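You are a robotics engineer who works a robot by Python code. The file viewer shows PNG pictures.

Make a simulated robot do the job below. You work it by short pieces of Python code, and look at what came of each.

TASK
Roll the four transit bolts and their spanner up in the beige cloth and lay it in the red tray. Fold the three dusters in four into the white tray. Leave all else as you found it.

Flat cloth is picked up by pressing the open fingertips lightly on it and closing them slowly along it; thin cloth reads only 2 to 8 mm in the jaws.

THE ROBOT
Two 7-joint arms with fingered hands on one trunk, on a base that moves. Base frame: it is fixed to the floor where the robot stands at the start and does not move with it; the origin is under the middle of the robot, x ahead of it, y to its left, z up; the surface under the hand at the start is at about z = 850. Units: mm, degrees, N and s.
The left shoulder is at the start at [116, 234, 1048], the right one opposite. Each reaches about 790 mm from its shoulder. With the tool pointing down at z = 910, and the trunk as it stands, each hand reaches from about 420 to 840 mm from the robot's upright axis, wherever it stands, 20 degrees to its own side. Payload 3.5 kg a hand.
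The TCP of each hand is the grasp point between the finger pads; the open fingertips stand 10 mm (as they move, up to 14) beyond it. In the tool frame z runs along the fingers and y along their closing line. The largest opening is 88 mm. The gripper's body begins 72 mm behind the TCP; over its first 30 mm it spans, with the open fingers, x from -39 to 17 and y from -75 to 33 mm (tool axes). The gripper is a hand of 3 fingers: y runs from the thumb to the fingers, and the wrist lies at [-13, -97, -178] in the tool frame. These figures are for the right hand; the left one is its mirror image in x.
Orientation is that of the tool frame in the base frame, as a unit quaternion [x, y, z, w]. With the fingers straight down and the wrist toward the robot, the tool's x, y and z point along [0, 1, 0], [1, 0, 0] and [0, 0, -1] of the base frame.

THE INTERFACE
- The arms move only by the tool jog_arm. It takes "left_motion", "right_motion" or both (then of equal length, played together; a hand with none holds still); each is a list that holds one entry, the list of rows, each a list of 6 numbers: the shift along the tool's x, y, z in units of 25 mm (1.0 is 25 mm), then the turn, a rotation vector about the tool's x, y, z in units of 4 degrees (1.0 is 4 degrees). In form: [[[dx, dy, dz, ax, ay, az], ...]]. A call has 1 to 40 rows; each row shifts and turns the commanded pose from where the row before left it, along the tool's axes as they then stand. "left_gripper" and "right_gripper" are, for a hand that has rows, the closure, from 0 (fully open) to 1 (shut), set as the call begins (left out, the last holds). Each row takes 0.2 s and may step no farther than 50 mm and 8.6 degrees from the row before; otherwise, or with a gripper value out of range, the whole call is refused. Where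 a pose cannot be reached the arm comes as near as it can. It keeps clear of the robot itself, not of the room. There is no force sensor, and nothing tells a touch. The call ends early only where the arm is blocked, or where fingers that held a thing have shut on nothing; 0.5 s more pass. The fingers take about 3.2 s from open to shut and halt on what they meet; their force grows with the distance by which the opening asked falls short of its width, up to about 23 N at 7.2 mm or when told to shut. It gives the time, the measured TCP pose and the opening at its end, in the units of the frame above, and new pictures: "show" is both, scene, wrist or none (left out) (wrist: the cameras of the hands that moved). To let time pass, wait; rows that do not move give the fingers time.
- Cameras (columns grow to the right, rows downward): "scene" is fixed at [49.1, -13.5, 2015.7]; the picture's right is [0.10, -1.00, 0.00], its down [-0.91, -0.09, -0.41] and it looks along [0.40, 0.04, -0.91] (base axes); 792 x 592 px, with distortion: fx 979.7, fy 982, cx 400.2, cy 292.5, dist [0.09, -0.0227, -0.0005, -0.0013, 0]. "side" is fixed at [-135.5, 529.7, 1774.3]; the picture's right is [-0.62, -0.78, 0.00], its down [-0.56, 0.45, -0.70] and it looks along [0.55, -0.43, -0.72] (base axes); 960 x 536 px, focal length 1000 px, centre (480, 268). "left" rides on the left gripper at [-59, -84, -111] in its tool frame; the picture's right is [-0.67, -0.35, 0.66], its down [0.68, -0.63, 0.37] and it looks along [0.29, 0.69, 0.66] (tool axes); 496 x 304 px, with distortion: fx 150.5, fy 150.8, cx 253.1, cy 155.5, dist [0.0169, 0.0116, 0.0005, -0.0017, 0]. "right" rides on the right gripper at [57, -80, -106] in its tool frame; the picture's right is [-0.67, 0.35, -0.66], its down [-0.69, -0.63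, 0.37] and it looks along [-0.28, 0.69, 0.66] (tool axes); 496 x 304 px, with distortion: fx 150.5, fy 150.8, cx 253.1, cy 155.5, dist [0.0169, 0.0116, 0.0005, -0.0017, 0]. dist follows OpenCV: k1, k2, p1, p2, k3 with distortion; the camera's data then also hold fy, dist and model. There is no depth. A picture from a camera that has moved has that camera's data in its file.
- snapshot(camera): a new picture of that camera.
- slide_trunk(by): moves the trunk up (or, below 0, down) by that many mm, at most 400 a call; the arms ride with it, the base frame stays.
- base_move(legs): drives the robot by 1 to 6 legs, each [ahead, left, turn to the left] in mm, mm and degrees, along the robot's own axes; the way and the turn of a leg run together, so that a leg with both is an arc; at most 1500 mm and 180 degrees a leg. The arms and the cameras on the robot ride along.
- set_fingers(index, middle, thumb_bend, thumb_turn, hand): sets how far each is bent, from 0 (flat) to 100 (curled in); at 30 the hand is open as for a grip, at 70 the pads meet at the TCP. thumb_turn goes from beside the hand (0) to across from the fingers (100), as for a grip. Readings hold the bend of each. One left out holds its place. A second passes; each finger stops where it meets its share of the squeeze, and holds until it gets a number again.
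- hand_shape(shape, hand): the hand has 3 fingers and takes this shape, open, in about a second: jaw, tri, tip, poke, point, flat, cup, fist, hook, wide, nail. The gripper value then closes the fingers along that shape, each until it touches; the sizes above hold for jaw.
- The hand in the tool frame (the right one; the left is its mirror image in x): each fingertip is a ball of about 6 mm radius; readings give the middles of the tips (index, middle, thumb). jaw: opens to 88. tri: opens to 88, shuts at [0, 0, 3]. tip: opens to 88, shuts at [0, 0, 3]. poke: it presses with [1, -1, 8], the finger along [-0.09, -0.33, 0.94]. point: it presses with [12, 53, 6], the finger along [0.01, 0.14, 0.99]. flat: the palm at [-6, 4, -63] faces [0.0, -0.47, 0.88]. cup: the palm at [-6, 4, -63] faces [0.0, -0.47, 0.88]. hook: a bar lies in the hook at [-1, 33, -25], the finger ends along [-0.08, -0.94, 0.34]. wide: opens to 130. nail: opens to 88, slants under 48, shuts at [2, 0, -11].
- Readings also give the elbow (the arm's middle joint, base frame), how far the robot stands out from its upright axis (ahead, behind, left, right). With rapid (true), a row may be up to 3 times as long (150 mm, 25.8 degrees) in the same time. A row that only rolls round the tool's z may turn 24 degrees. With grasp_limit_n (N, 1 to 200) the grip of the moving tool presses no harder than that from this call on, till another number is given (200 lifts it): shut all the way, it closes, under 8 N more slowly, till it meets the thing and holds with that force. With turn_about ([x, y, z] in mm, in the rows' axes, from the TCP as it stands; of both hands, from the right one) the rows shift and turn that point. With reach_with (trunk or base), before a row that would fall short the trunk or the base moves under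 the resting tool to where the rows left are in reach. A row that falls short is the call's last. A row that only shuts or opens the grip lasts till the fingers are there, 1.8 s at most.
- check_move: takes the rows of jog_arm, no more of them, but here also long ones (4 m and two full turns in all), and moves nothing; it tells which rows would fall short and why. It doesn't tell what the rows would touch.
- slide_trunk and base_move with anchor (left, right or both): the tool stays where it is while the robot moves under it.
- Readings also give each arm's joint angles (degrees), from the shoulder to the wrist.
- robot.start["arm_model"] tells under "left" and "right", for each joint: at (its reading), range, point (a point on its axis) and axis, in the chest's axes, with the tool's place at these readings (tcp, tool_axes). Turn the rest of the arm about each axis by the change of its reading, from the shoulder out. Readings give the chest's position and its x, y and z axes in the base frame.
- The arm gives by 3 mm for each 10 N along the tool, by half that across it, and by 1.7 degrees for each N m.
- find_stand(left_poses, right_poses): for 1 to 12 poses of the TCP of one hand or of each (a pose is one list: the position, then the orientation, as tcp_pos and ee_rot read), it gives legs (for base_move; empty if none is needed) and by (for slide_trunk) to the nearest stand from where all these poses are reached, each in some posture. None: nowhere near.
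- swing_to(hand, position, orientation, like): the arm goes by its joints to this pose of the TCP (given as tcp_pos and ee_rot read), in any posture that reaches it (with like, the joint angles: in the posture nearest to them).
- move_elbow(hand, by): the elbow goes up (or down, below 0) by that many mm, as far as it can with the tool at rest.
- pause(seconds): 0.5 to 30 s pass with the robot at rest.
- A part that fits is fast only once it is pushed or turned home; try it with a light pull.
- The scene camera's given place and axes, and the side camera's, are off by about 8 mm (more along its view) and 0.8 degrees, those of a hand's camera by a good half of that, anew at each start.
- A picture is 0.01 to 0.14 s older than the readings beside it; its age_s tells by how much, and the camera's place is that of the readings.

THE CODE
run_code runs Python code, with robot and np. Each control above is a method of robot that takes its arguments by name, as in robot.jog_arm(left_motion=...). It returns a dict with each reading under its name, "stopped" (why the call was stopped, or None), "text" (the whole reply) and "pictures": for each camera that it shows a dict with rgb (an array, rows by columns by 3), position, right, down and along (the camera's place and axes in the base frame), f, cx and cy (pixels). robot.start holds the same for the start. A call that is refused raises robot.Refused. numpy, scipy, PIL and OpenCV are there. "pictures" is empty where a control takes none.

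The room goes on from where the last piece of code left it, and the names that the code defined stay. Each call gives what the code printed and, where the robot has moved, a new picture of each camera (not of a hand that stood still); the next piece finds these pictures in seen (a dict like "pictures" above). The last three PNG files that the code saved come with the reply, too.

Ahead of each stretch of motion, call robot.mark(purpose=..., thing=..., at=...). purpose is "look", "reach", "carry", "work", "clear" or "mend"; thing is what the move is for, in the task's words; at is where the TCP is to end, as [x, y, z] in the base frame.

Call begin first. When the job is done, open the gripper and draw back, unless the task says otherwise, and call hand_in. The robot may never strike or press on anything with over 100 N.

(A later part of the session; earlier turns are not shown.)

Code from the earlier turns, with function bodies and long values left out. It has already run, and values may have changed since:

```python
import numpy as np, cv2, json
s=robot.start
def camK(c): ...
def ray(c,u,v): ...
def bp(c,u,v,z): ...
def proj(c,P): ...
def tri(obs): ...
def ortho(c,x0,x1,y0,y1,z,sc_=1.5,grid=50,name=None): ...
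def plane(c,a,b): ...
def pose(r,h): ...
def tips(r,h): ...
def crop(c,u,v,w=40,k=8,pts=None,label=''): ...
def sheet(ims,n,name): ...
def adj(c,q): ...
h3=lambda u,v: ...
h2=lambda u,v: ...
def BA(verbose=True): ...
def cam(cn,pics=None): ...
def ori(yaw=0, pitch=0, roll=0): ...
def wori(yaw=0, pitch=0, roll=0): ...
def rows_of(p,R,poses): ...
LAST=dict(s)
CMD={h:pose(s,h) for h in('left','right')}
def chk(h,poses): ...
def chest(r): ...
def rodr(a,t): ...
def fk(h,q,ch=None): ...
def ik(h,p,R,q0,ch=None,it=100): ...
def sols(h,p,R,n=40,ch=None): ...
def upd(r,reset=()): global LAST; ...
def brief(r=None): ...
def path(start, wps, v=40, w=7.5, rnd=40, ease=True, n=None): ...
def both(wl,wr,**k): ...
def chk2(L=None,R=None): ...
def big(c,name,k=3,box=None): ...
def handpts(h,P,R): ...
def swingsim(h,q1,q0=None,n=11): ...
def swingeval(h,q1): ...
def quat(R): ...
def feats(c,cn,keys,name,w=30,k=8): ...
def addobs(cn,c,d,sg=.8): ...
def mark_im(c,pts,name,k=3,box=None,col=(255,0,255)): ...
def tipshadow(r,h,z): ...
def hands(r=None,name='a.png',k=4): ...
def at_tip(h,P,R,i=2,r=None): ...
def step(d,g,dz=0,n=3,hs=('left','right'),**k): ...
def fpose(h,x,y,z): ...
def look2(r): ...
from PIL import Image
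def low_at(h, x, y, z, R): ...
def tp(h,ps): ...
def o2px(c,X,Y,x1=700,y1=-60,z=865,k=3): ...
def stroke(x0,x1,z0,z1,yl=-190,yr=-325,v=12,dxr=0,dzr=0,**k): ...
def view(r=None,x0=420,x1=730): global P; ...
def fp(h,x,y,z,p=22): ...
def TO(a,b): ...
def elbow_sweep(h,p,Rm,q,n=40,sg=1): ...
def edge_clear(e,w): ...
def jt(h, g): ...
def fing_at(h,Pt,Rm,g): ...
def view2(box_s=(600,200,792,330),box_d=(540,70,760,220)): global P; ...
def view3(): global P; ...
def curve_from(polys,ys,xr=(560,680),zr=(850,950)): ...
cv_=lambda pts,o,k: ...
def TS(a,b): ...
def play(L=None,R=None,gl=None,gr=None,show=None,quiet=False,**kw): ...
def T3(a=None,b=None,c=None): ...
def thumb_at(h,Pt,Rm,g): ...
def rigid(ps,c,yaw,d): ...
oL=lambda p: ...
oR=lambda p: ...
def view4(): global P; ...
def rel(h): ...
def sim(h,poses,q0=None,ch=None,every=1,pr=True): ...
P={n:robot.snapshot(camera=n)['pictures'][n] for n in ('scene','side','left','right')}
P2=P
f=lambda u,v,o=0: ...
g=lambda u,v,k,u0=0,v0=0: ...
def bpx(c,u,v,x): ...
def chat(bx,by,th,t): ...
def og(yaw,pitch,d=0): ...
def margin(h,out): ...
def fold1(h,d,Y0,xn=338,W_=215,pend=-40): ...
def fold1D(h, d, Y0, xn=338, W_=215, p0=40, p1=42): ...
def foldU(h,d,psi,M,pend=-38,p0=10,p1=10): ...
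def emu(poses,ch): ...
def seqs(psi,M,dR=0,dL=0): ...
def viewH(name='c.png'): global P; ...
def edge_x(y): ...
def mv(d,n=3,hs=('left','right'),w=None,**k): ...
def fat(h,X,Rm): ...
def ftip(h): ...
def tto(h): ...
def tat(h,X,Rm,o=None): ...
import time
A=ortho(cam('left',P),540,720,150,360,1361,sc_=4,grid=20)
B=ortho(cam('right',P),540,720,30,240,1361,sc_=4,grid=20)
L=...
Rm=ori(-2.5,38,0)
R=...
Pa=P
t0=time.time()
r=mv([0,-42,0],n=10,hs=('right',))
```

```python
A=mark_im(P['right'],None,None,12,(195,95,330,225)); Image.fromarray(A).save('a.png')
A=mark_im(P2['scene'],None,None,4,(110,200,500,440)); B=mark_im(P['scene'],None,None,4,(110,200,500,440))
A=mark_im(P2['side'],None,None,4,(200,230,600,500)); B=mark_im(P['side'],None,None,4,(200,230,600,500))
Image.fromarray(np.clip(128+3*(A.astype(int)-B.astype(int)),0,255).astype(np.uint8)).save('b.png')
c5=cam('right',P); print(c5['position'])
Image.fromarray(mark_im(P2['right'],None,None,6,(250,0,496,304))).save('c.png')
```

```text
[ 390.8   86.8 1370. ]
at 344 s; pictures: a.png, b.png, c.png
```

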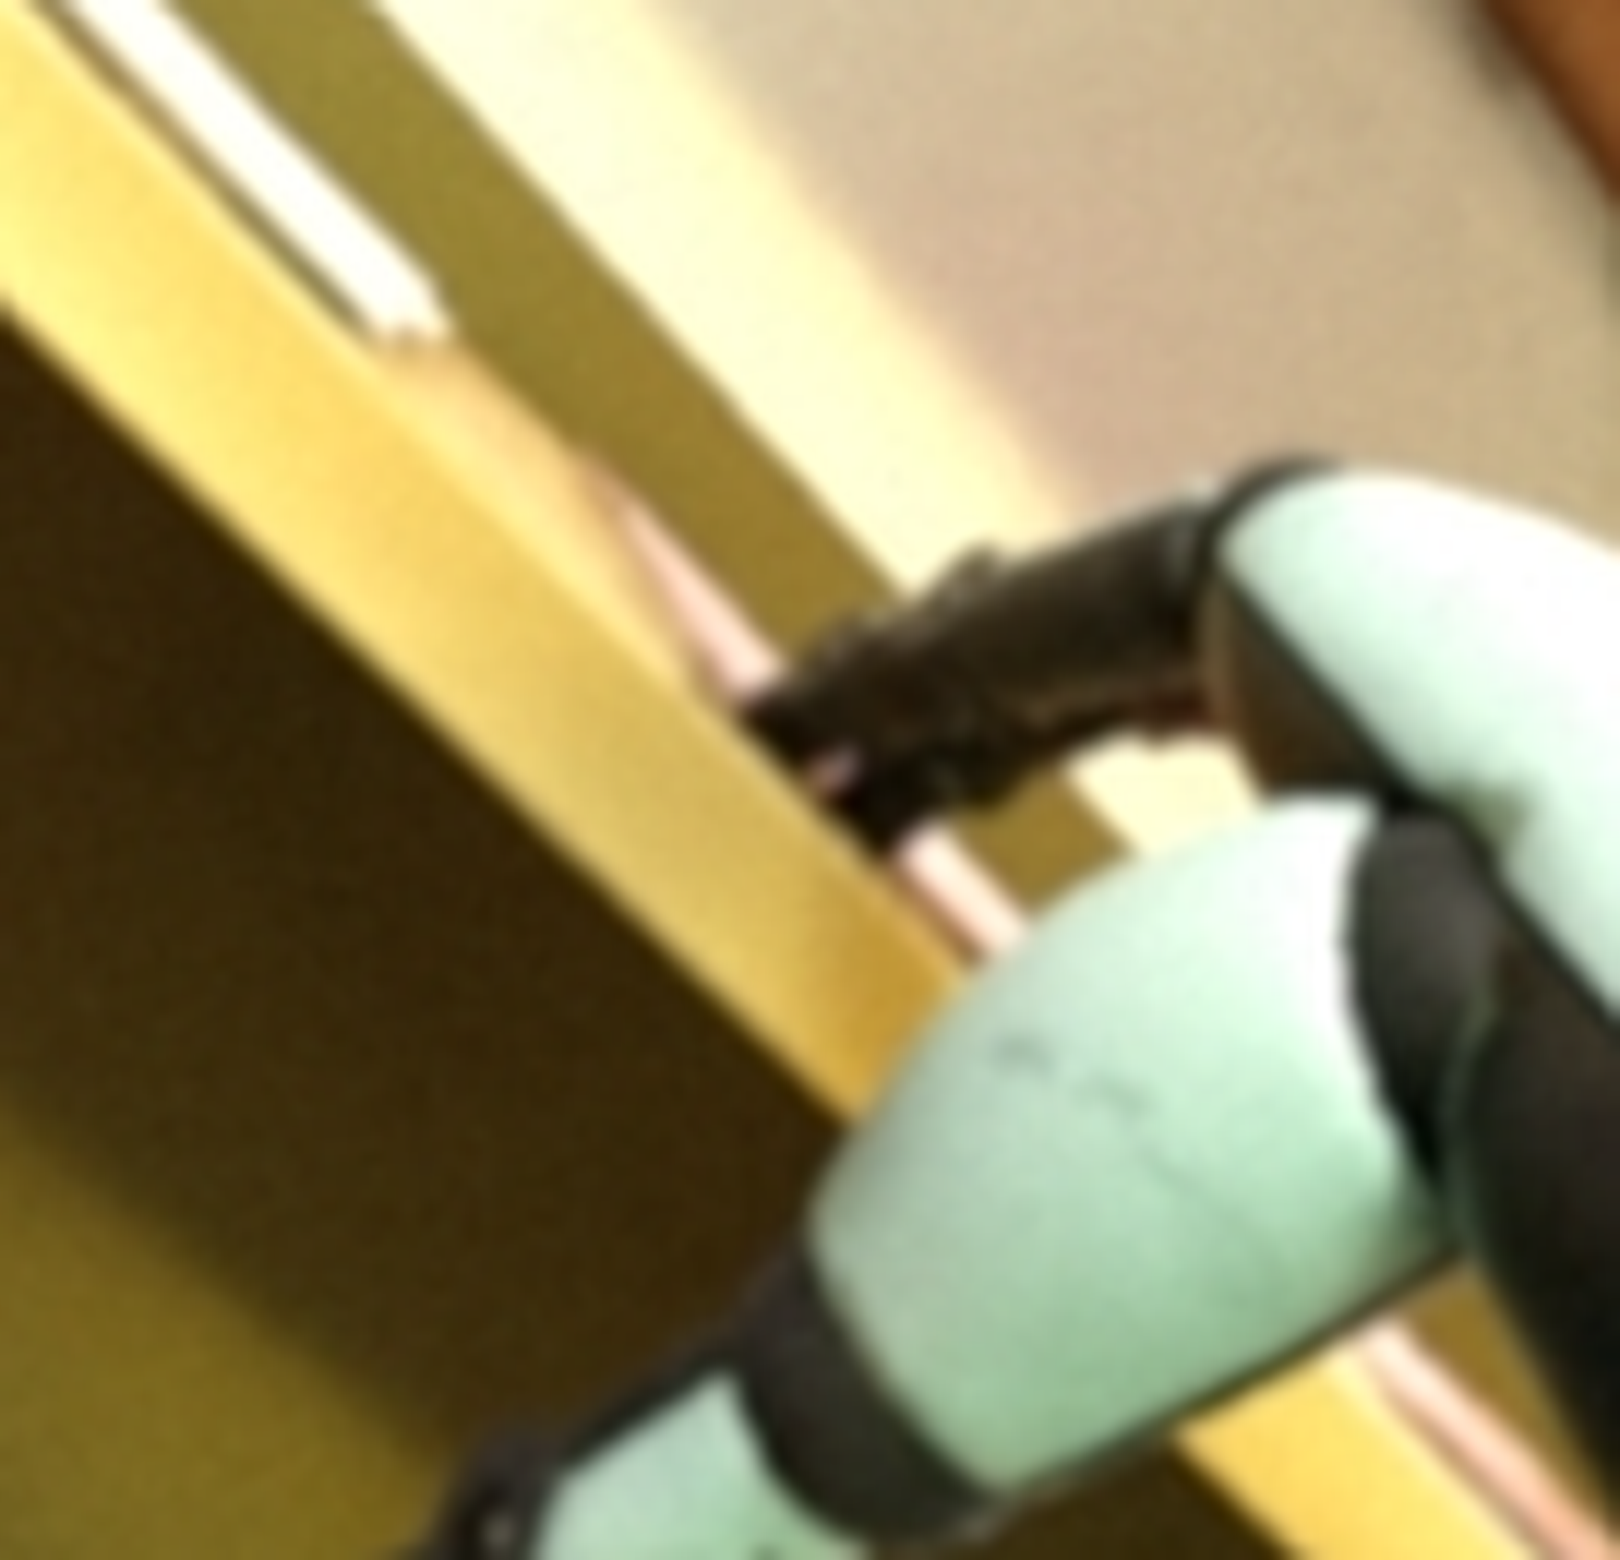

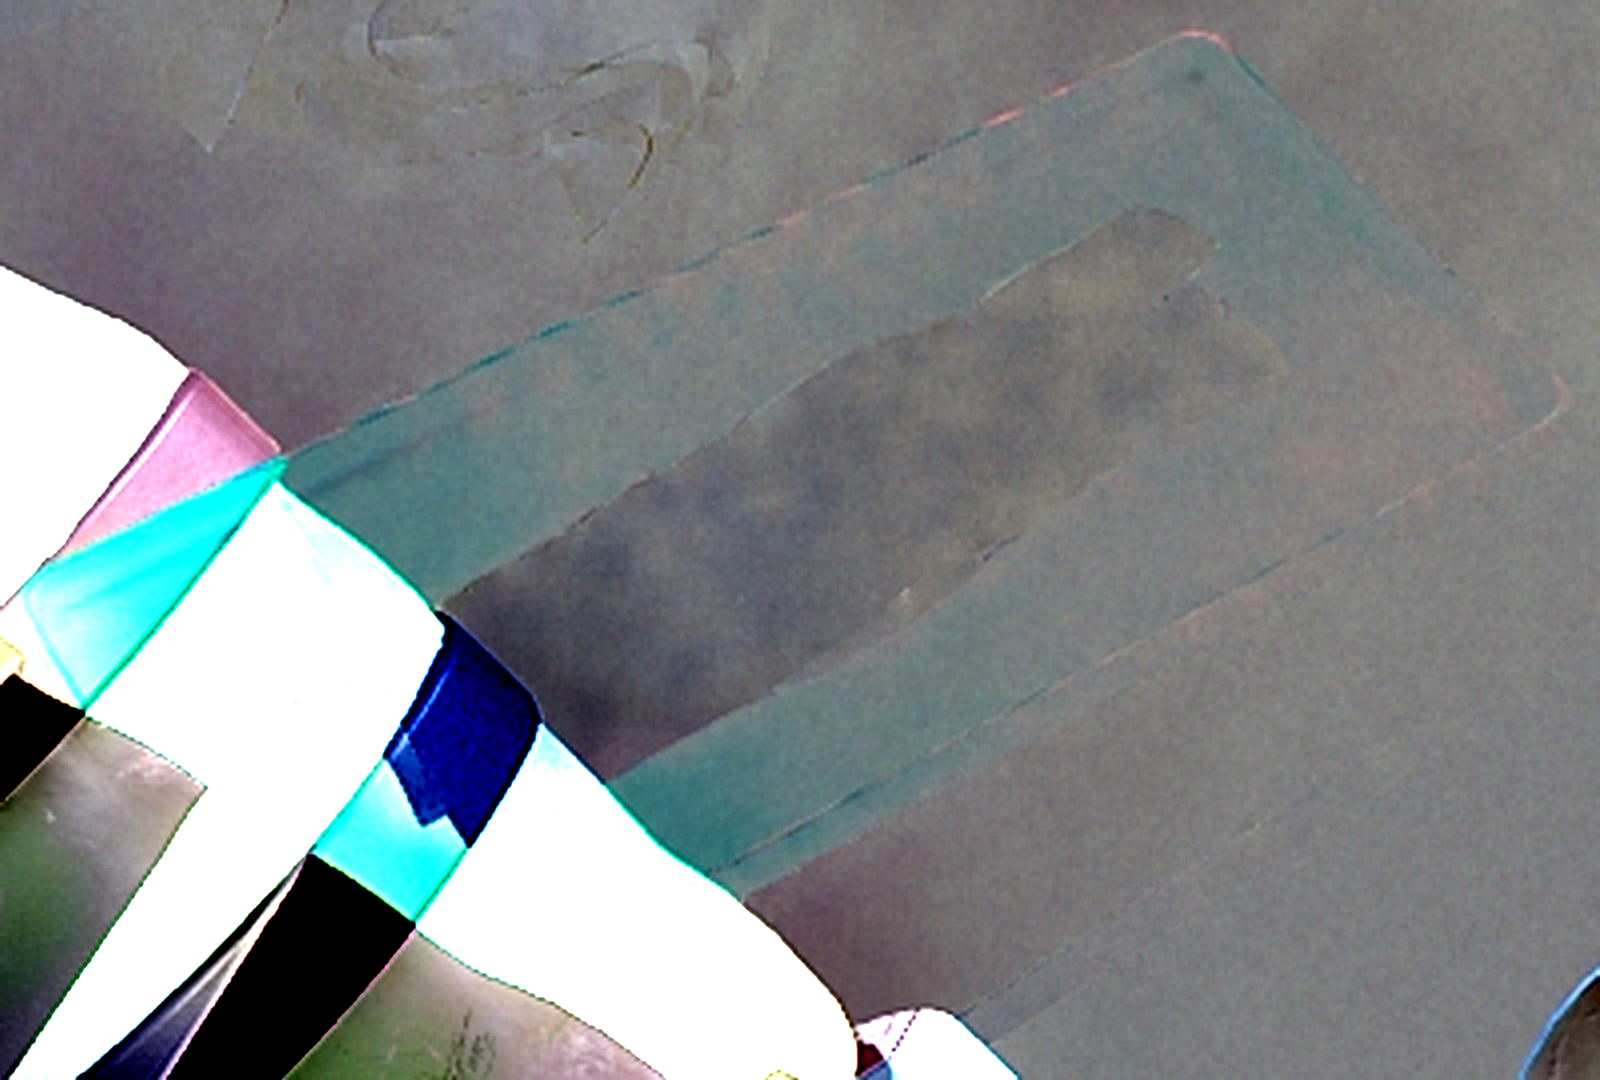

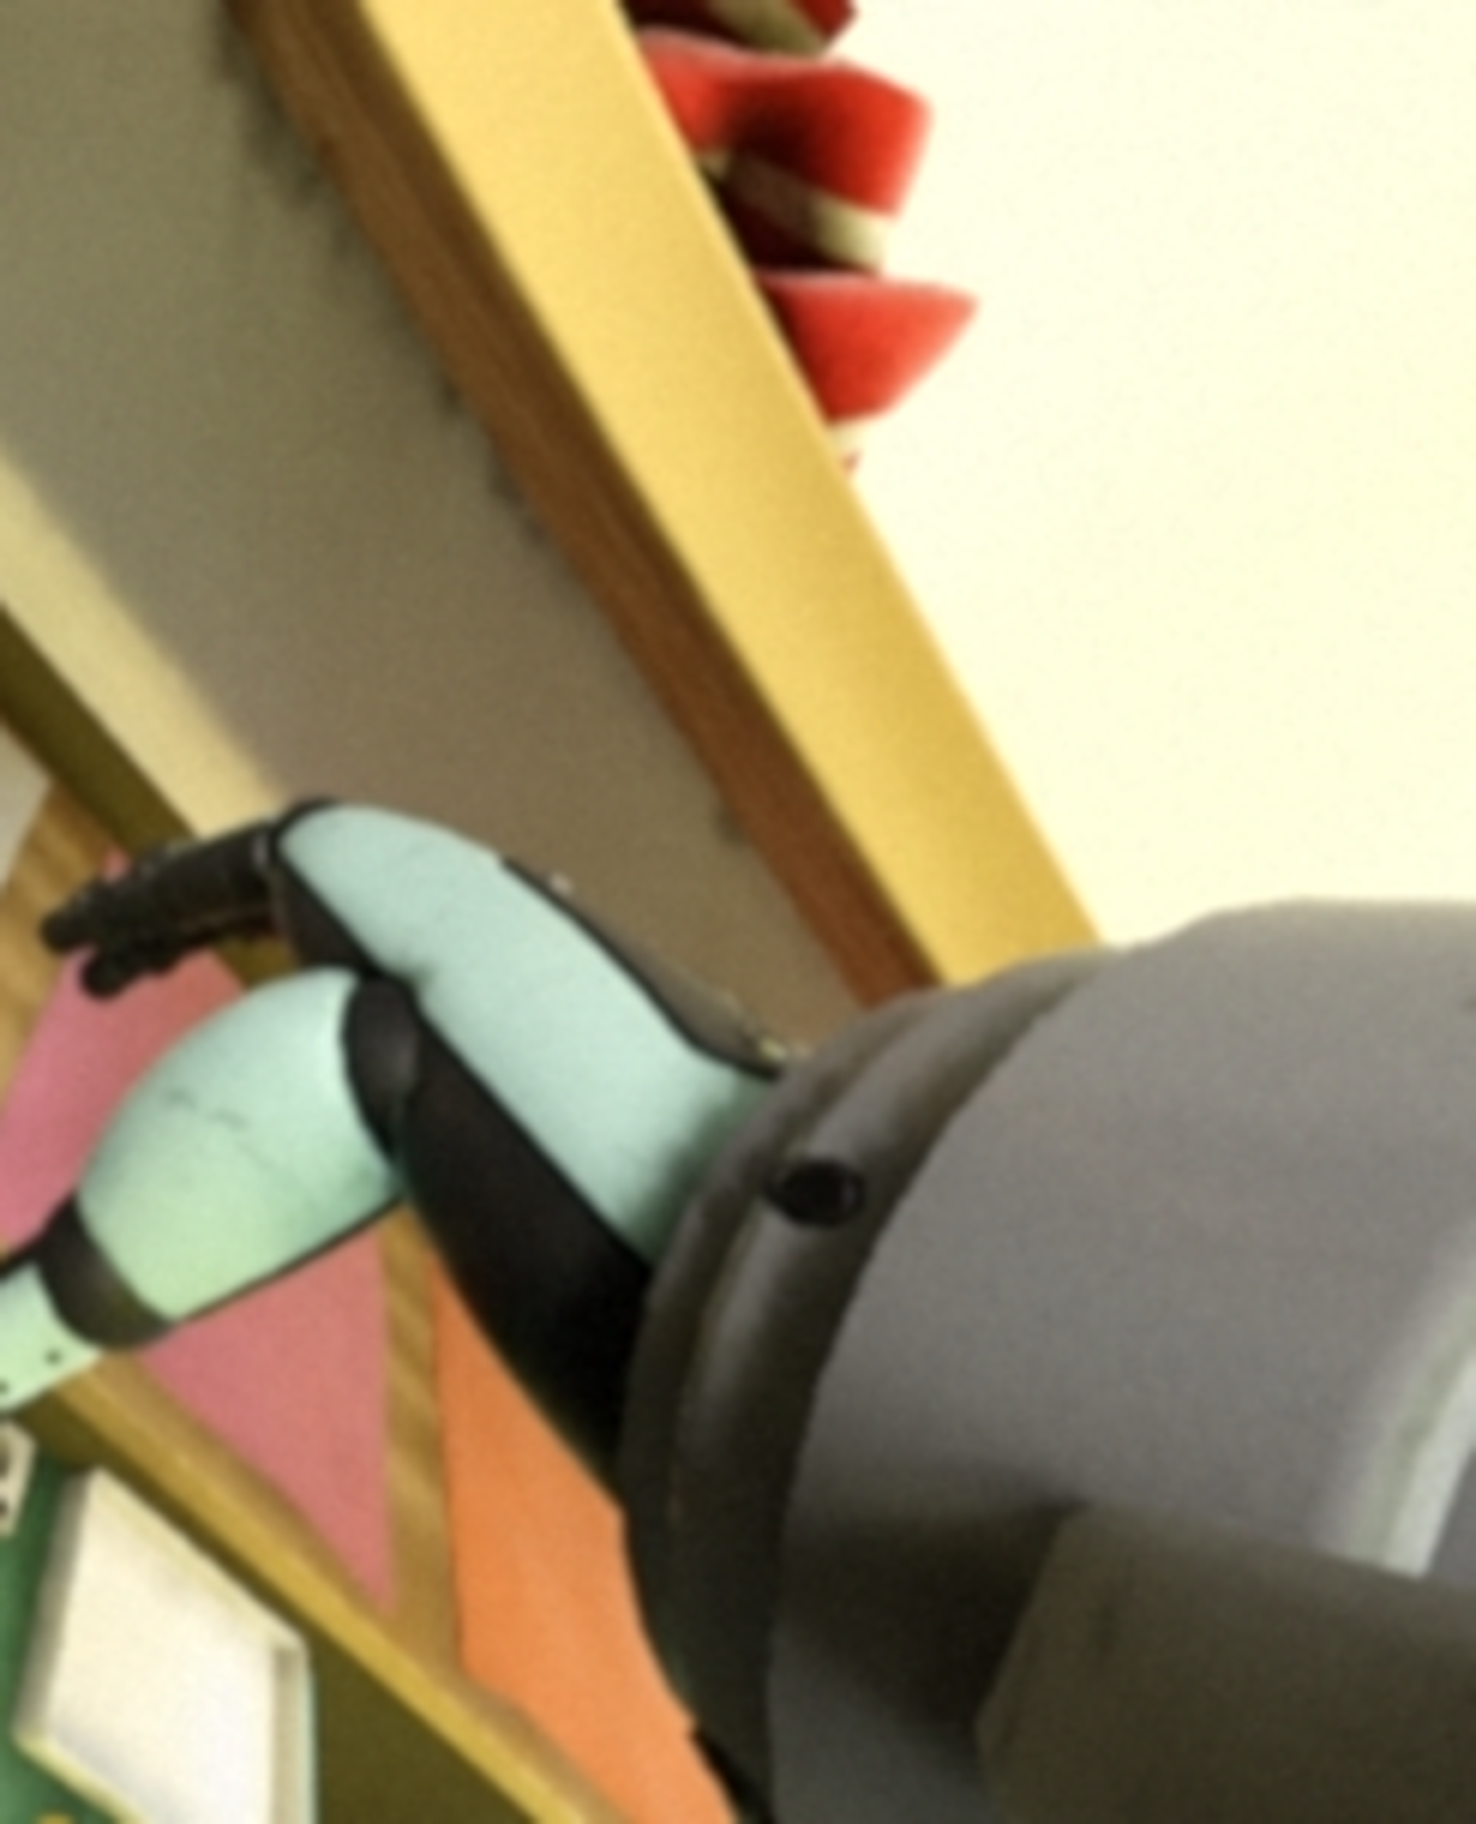

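```python
robot.mark(purpose="mend",thing="slide the pink duster from its middle",at=[670,-100,1368])
Rm=ori(0,30,0)
R=path(CMD['right'],[(CMD['right'][0]+[0,-6,60],ori(-2.5,34,0)),(np.array([640,-80,1405.]),Rm),(np.array([700,-100,1392.]),Rm)],v=22,rnd=20,n=16)
print(chk2(None,R+[(np.array([700,-100,1366.]),Rm)])); t0=time.time(); r=play(None,R,gr=1); print(time.time()-t0); print(tips(r,'right').round(1).tolist())
viewH('b.png'); Pa=P
r=mv([0,0,-27],w=[.3,.6,.8,.92,1],hs=('right',))
t0=time.time(); r=mv([-30,0,0],n=10,hs=('right',)); print(time.time()-t0)
viewH()
Image.fromarray(np.vstack([mark_im(Pa['scene'],None,None,4,(372,0,792,100)),mark_im(P['scene'],None,None,4,(372,0,792,100))])).save('a.png')
```

```text
every row is in reach
t 348.8 stopped None base [-12.8, 153.2, 0.0] chest [-25.0, 154.6, 1243.7]
  left [ 559.8  319.2 1395.6] err [-0.2 -0.8  0.6] 0.3 w 0.0 q [110, 59, -60, 83, 104, -101, 78] el [261.0, 532.0, 1401.0]
  right [ 700.4  -99.3 1392.8] err [0.4 0.7 0.8] 0.4 w 46.3 q [110, 56, -76, 56, 88, -59, 49] el [274.0, -208.0, 1393.0]
3.498335123062134
[[743.2, -93.9, 1414.4], [725.0, -108.4, 1404.1], [685.3, -99.3, 1379.8]]
t 351.6 stopped None base [-12.9, 153.2, 0.0] chest [-27.6, 154.9, 1244.4]
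  left [ 558.8  319.4 1395.7] err [-1.2 -0.6  0.7] 0.2 w 0.0 q [110, 58, -60, 83, 104, -100, 77] el [262.0, 531.0, 1400.0]
  right [ 698.2  -98.2 1370. ] err [-1.8  1.8  5. ] 0.5 w 11.7 q [108, 57, -78, 61, 86, -56, 53] el [272.0, -218.0, 1385.0]
right [[723.8, -93.1, 1381.7], [701.9, -106.9, 1367.5], [696.1, -96.7, 1367.9]] [50.0, 71.0, 72.0, 100.0]
t 354.1 stopped None base [-12.8, 153.2, 0.0] chest [-25.6, 154.9, 1244.4]
  left [ 559.5  319.5 1395.7] err [-0.5 -0.5  0.7] 0.3 w 0.0 q [110, 59, -60, 83, 104, -100, 78] el [261.0, 532.0, 1401.0]
  right [ 670.7  -98.9 1367.6] err [0.7 1.1 2.6] 0.6 w 0.0 q [108, 64, -78, 73, 83, -59, 60] el [253.0, -245.0, 1388.0]
right [[679.1, -93.8, 1368.4], [675.8, -108.2, 1366.6], [672.7, -98.9, 1368.4]] [68.0, 70.0, 70.0, 100.0]
2.154435157775879
at 354 s; pictures: scene, right, side, b.png, c.png, a.png
```

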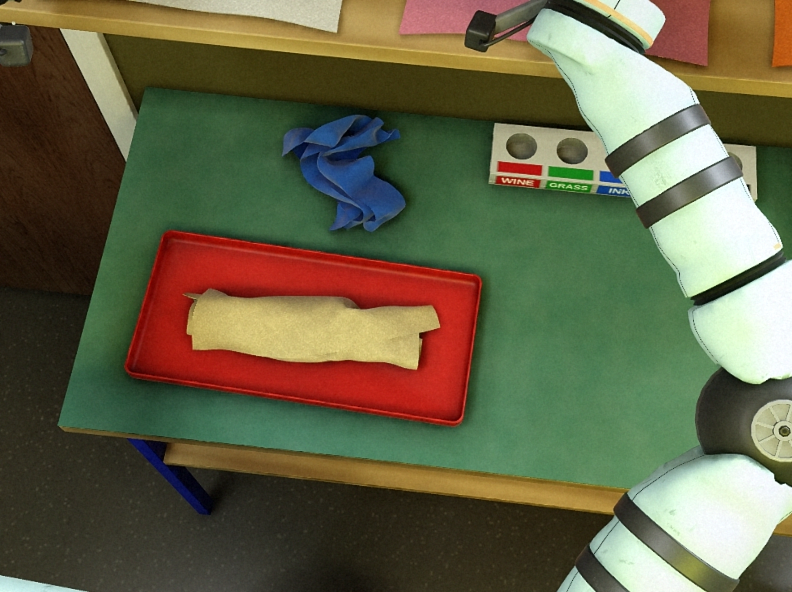

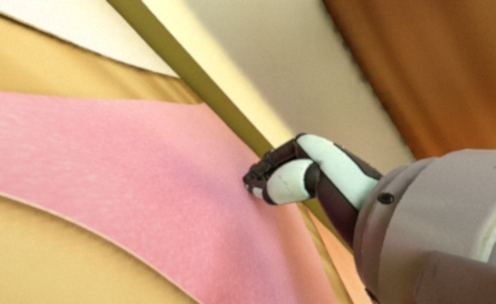

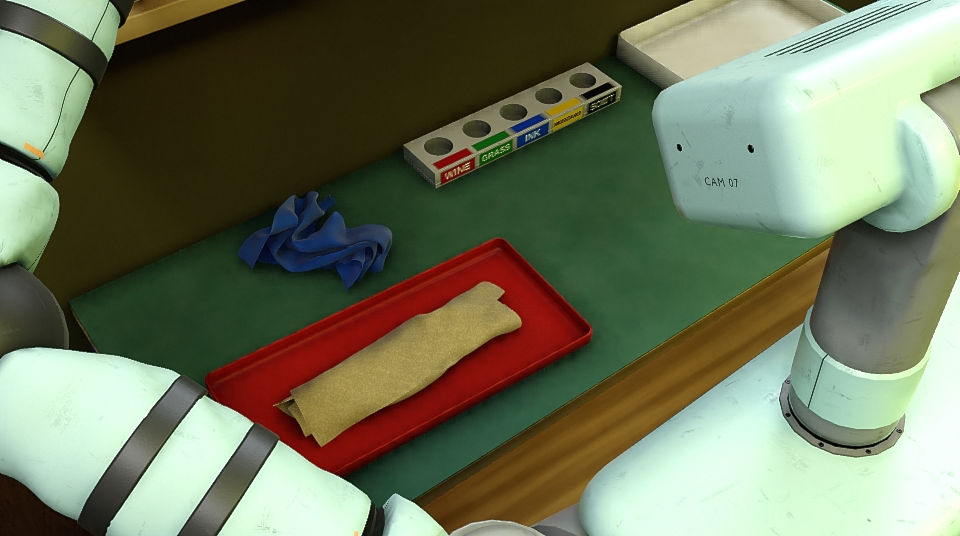

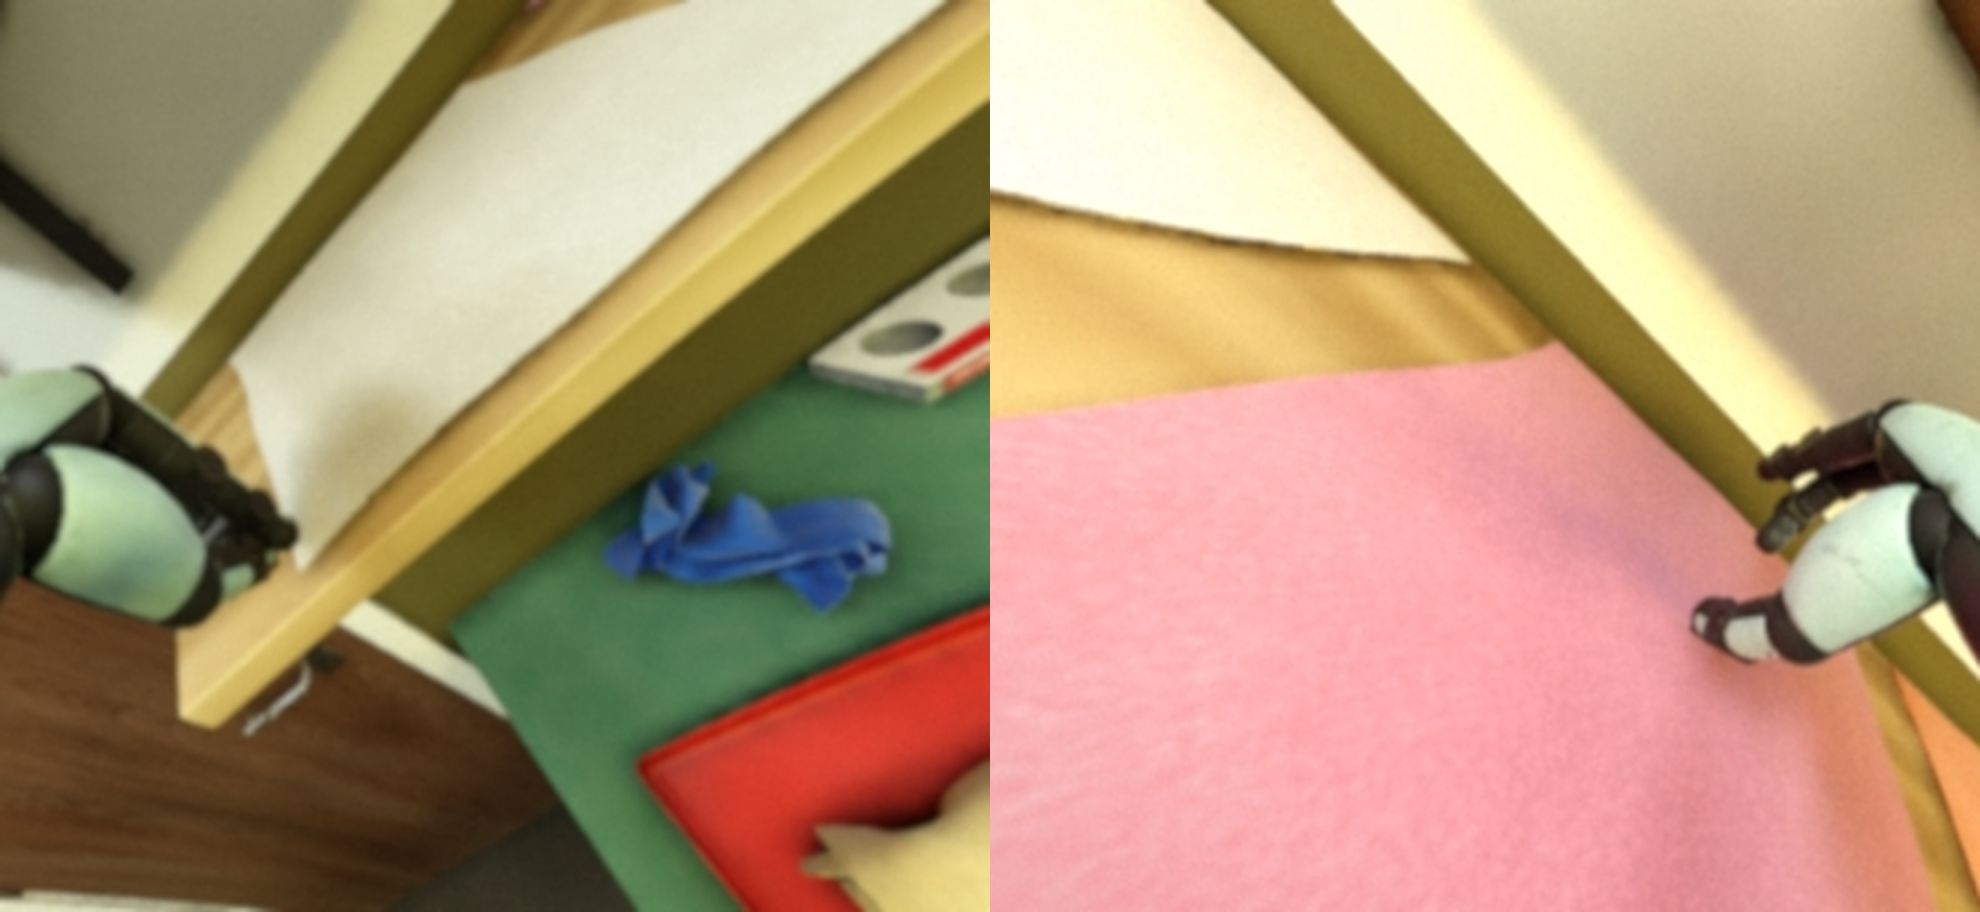

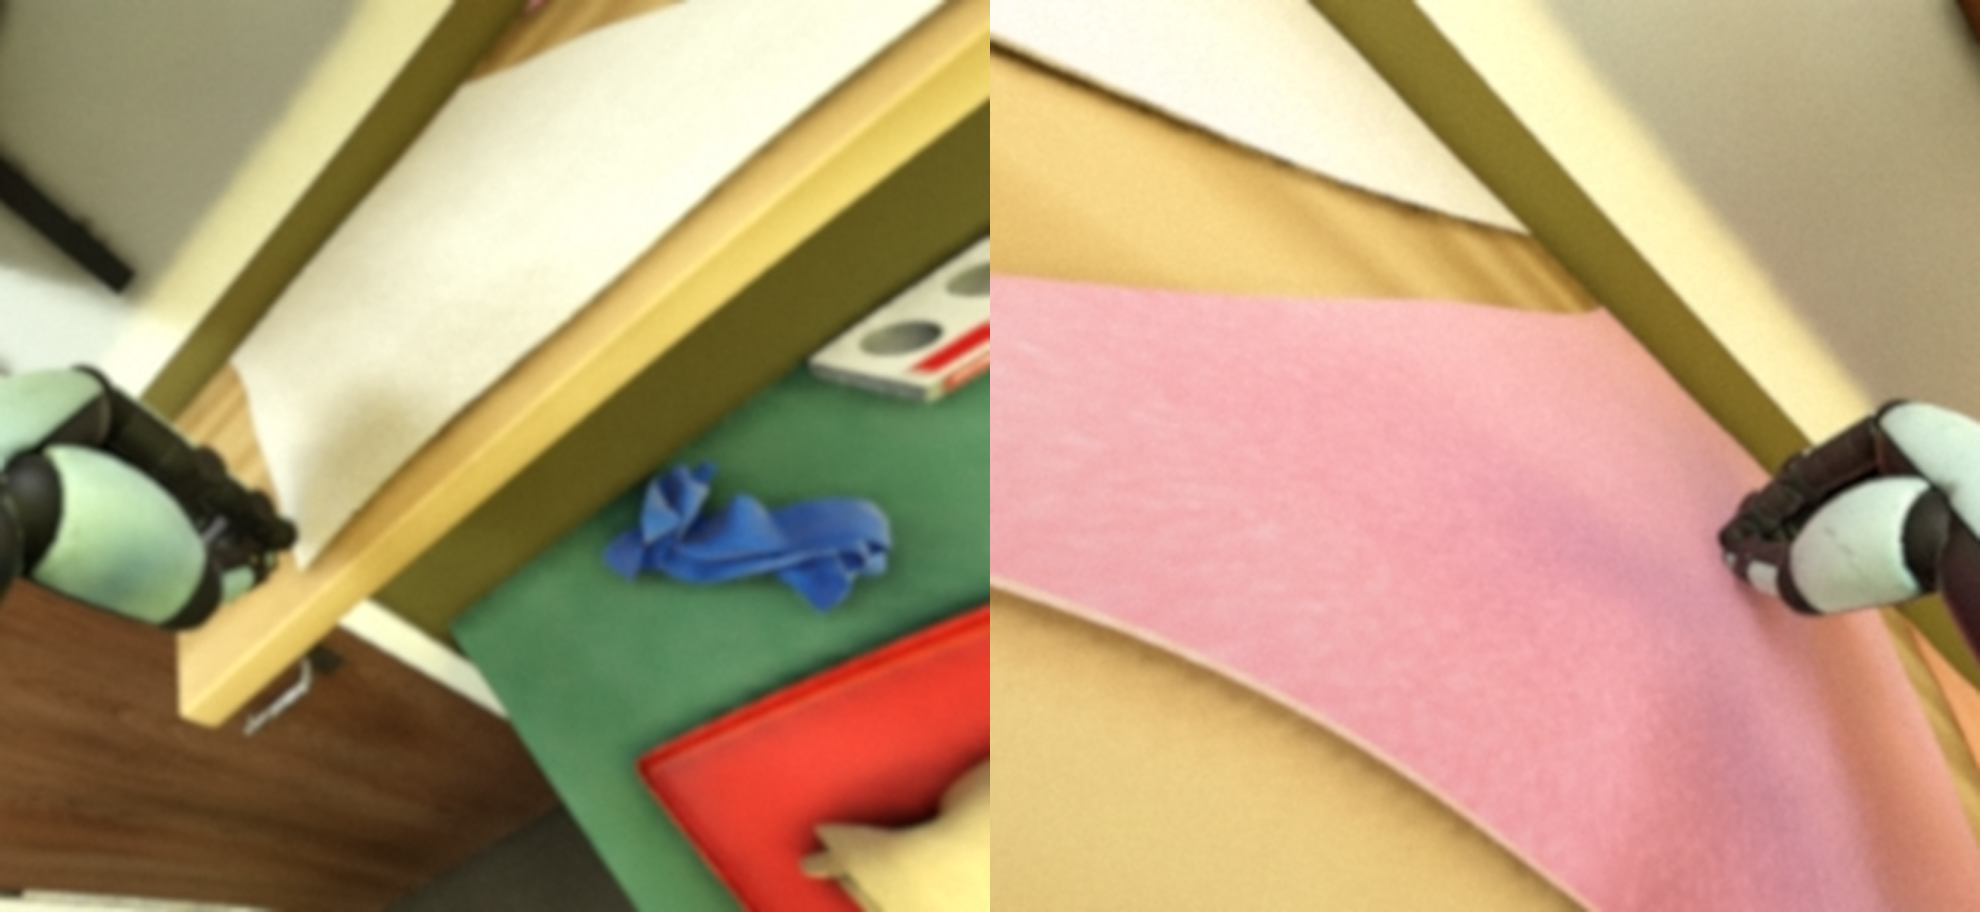

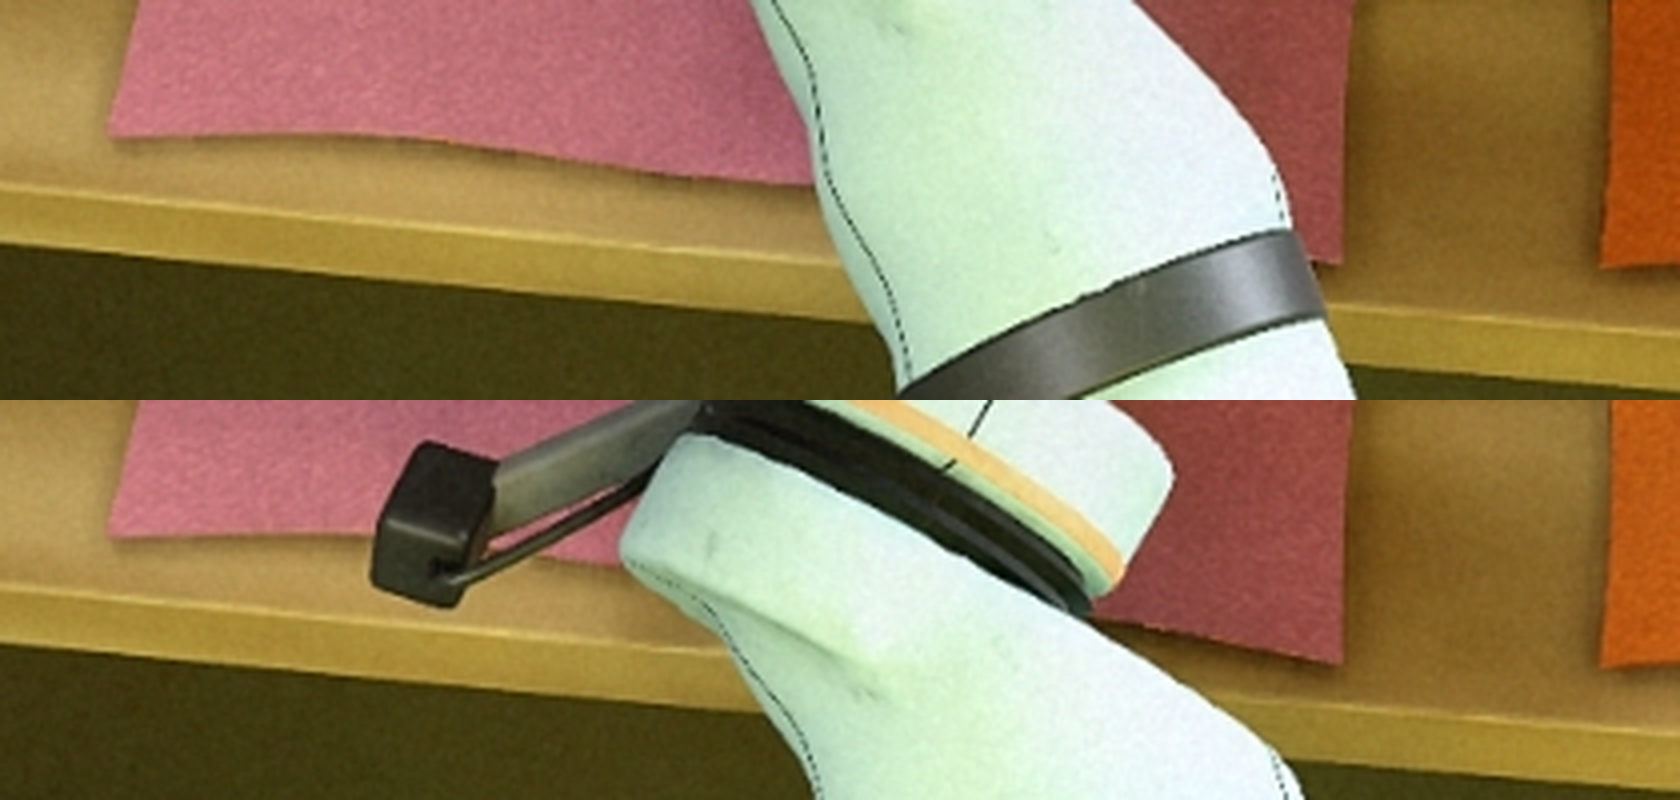

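```python
robot.mark(purpose="mend",thing="pinch the pink duster with the jaw fully open",at=[632,-70,1367])
R=path(CMD['right'],[(CMD['right'][0]+[-10,4,24],ori(0,24,0)),(np.array([634,-72,1386.]),ori(0,1,0))],v=16,w=5,rnd=10,n=14)
R2=[(np.array([634,-72,z]),ori(0,1,0)) for z in (1380,1374,1370,1367.5,1366.5)]
print(chk2(None,R+R2)); play(None,R[:7],quiet=True); play(None,R[7:]+[R[-1]]*6,gr=0,quiet=True); r=play(None,R2); print(tips(r,'right').round(1).tolist())
viewH('b.png'); Pa=P
try: r=play(None,[CMD['right']]*18,gr=1,grasp_limit_n=200)
except RuntimeError as e: print(e)
print(tips(LAST,'right').round(1).tolist())
viewH()
Image.fromarray(np.vstack([mark_im(Pa['scene'],None,None,4,(372,0,792,100)),mark_im(P['scene'],None,None,4,(372,0,792,100))])).save('a.png')
```

```text
every row is in reach
t 360.0 stopped None base [-12.8, 153.2, 0.0] chest [-25.6, 154.9, 1244.4]
  left [ 559.3  319.5 1395.7] err [-0.7 -0.5  0.7] 0.2 w 0.0 q [110, 59, -60, 83, 104, -100, 78] el [261.0, 532.0, 1401.0]
  right [ 634.8  -70.6 1368.2] err [0.8 1.4 1.7] 0.3 w 80.9 q [116, 46, -76, 40, 118, -96, 50] el [285.0, -155.0, 1414.0]
[[683.1, -65.7, 1366.3], [684.4, -80.4, 1366.8], [585.1, -70.3, 1366.2]]
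STOPPED stopped in row 1 (right hand): the held thing left the tool; the commanded pose is now the measured one time_s: 365.6
left_tcp_pos: [559.5, 319.3, 1395.8]
left_ee_rot: [0.716, 0.686, 0.088, 0.094]
left_gripper_width: 0.0
left_shape: jaw
left_bend: [71.0, 71.0, 66.0, 100.0]
left_fingertips: [[-6.6, -0.6, 3.0], [9.9, 1.2, 3.5], [2.3, -2.1, -1.0]]
left_joint angles: [109.7, 58.7, -60.0, 83.1, 103.9, -100.5, 77.6]
left_elbow: [261.0, 532.0, 1401.0]
right_tcp_pos: [635.1, -70.8, 1367.5]
right_ee_rot: [0.707, 0.707, 0.009, 0.008]
right_gripper_width: 9.1
right_shape: jaw
right_bend: [66.0, 75.0, 75.0, 100.0]
right_fingertips: [[5.1, 14.3, 1.5], [-8.5, -6.5, -1.4], [2.9, 8.1, -5.0]]
right_joint angles:
t 365.6 stopped stopped in row 1 (right hand): the held thing left the tool; the commanded pose is now the measured one base [-12.8, 153.2, 0.0] chest [-25.4, 154.7, 1244.3]
  left [ 559.5  319.3 1395.8] err [-0.5 -0.7  0.8] 0.3 w 0.0 q [110, 59, -60, 83, 104, -100, 78] el [261.0, 532.0, 1401.0]
  right [ 635.1  -70.8 1367.5] err [1.1 1.2 1. ] 0.4 w 9.1 q [116, 46, -76, 41, 118, -96, 50] el [285.0, -155.0, 1413.0]
stopped
[[649.4, -65.7, 1366.4], [628.6, -79.3, 1368.7], [643.1, -67.9, 1372.7]]
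at 366 s; pictures: scene, right, side, b.png, c.png, a.png
```

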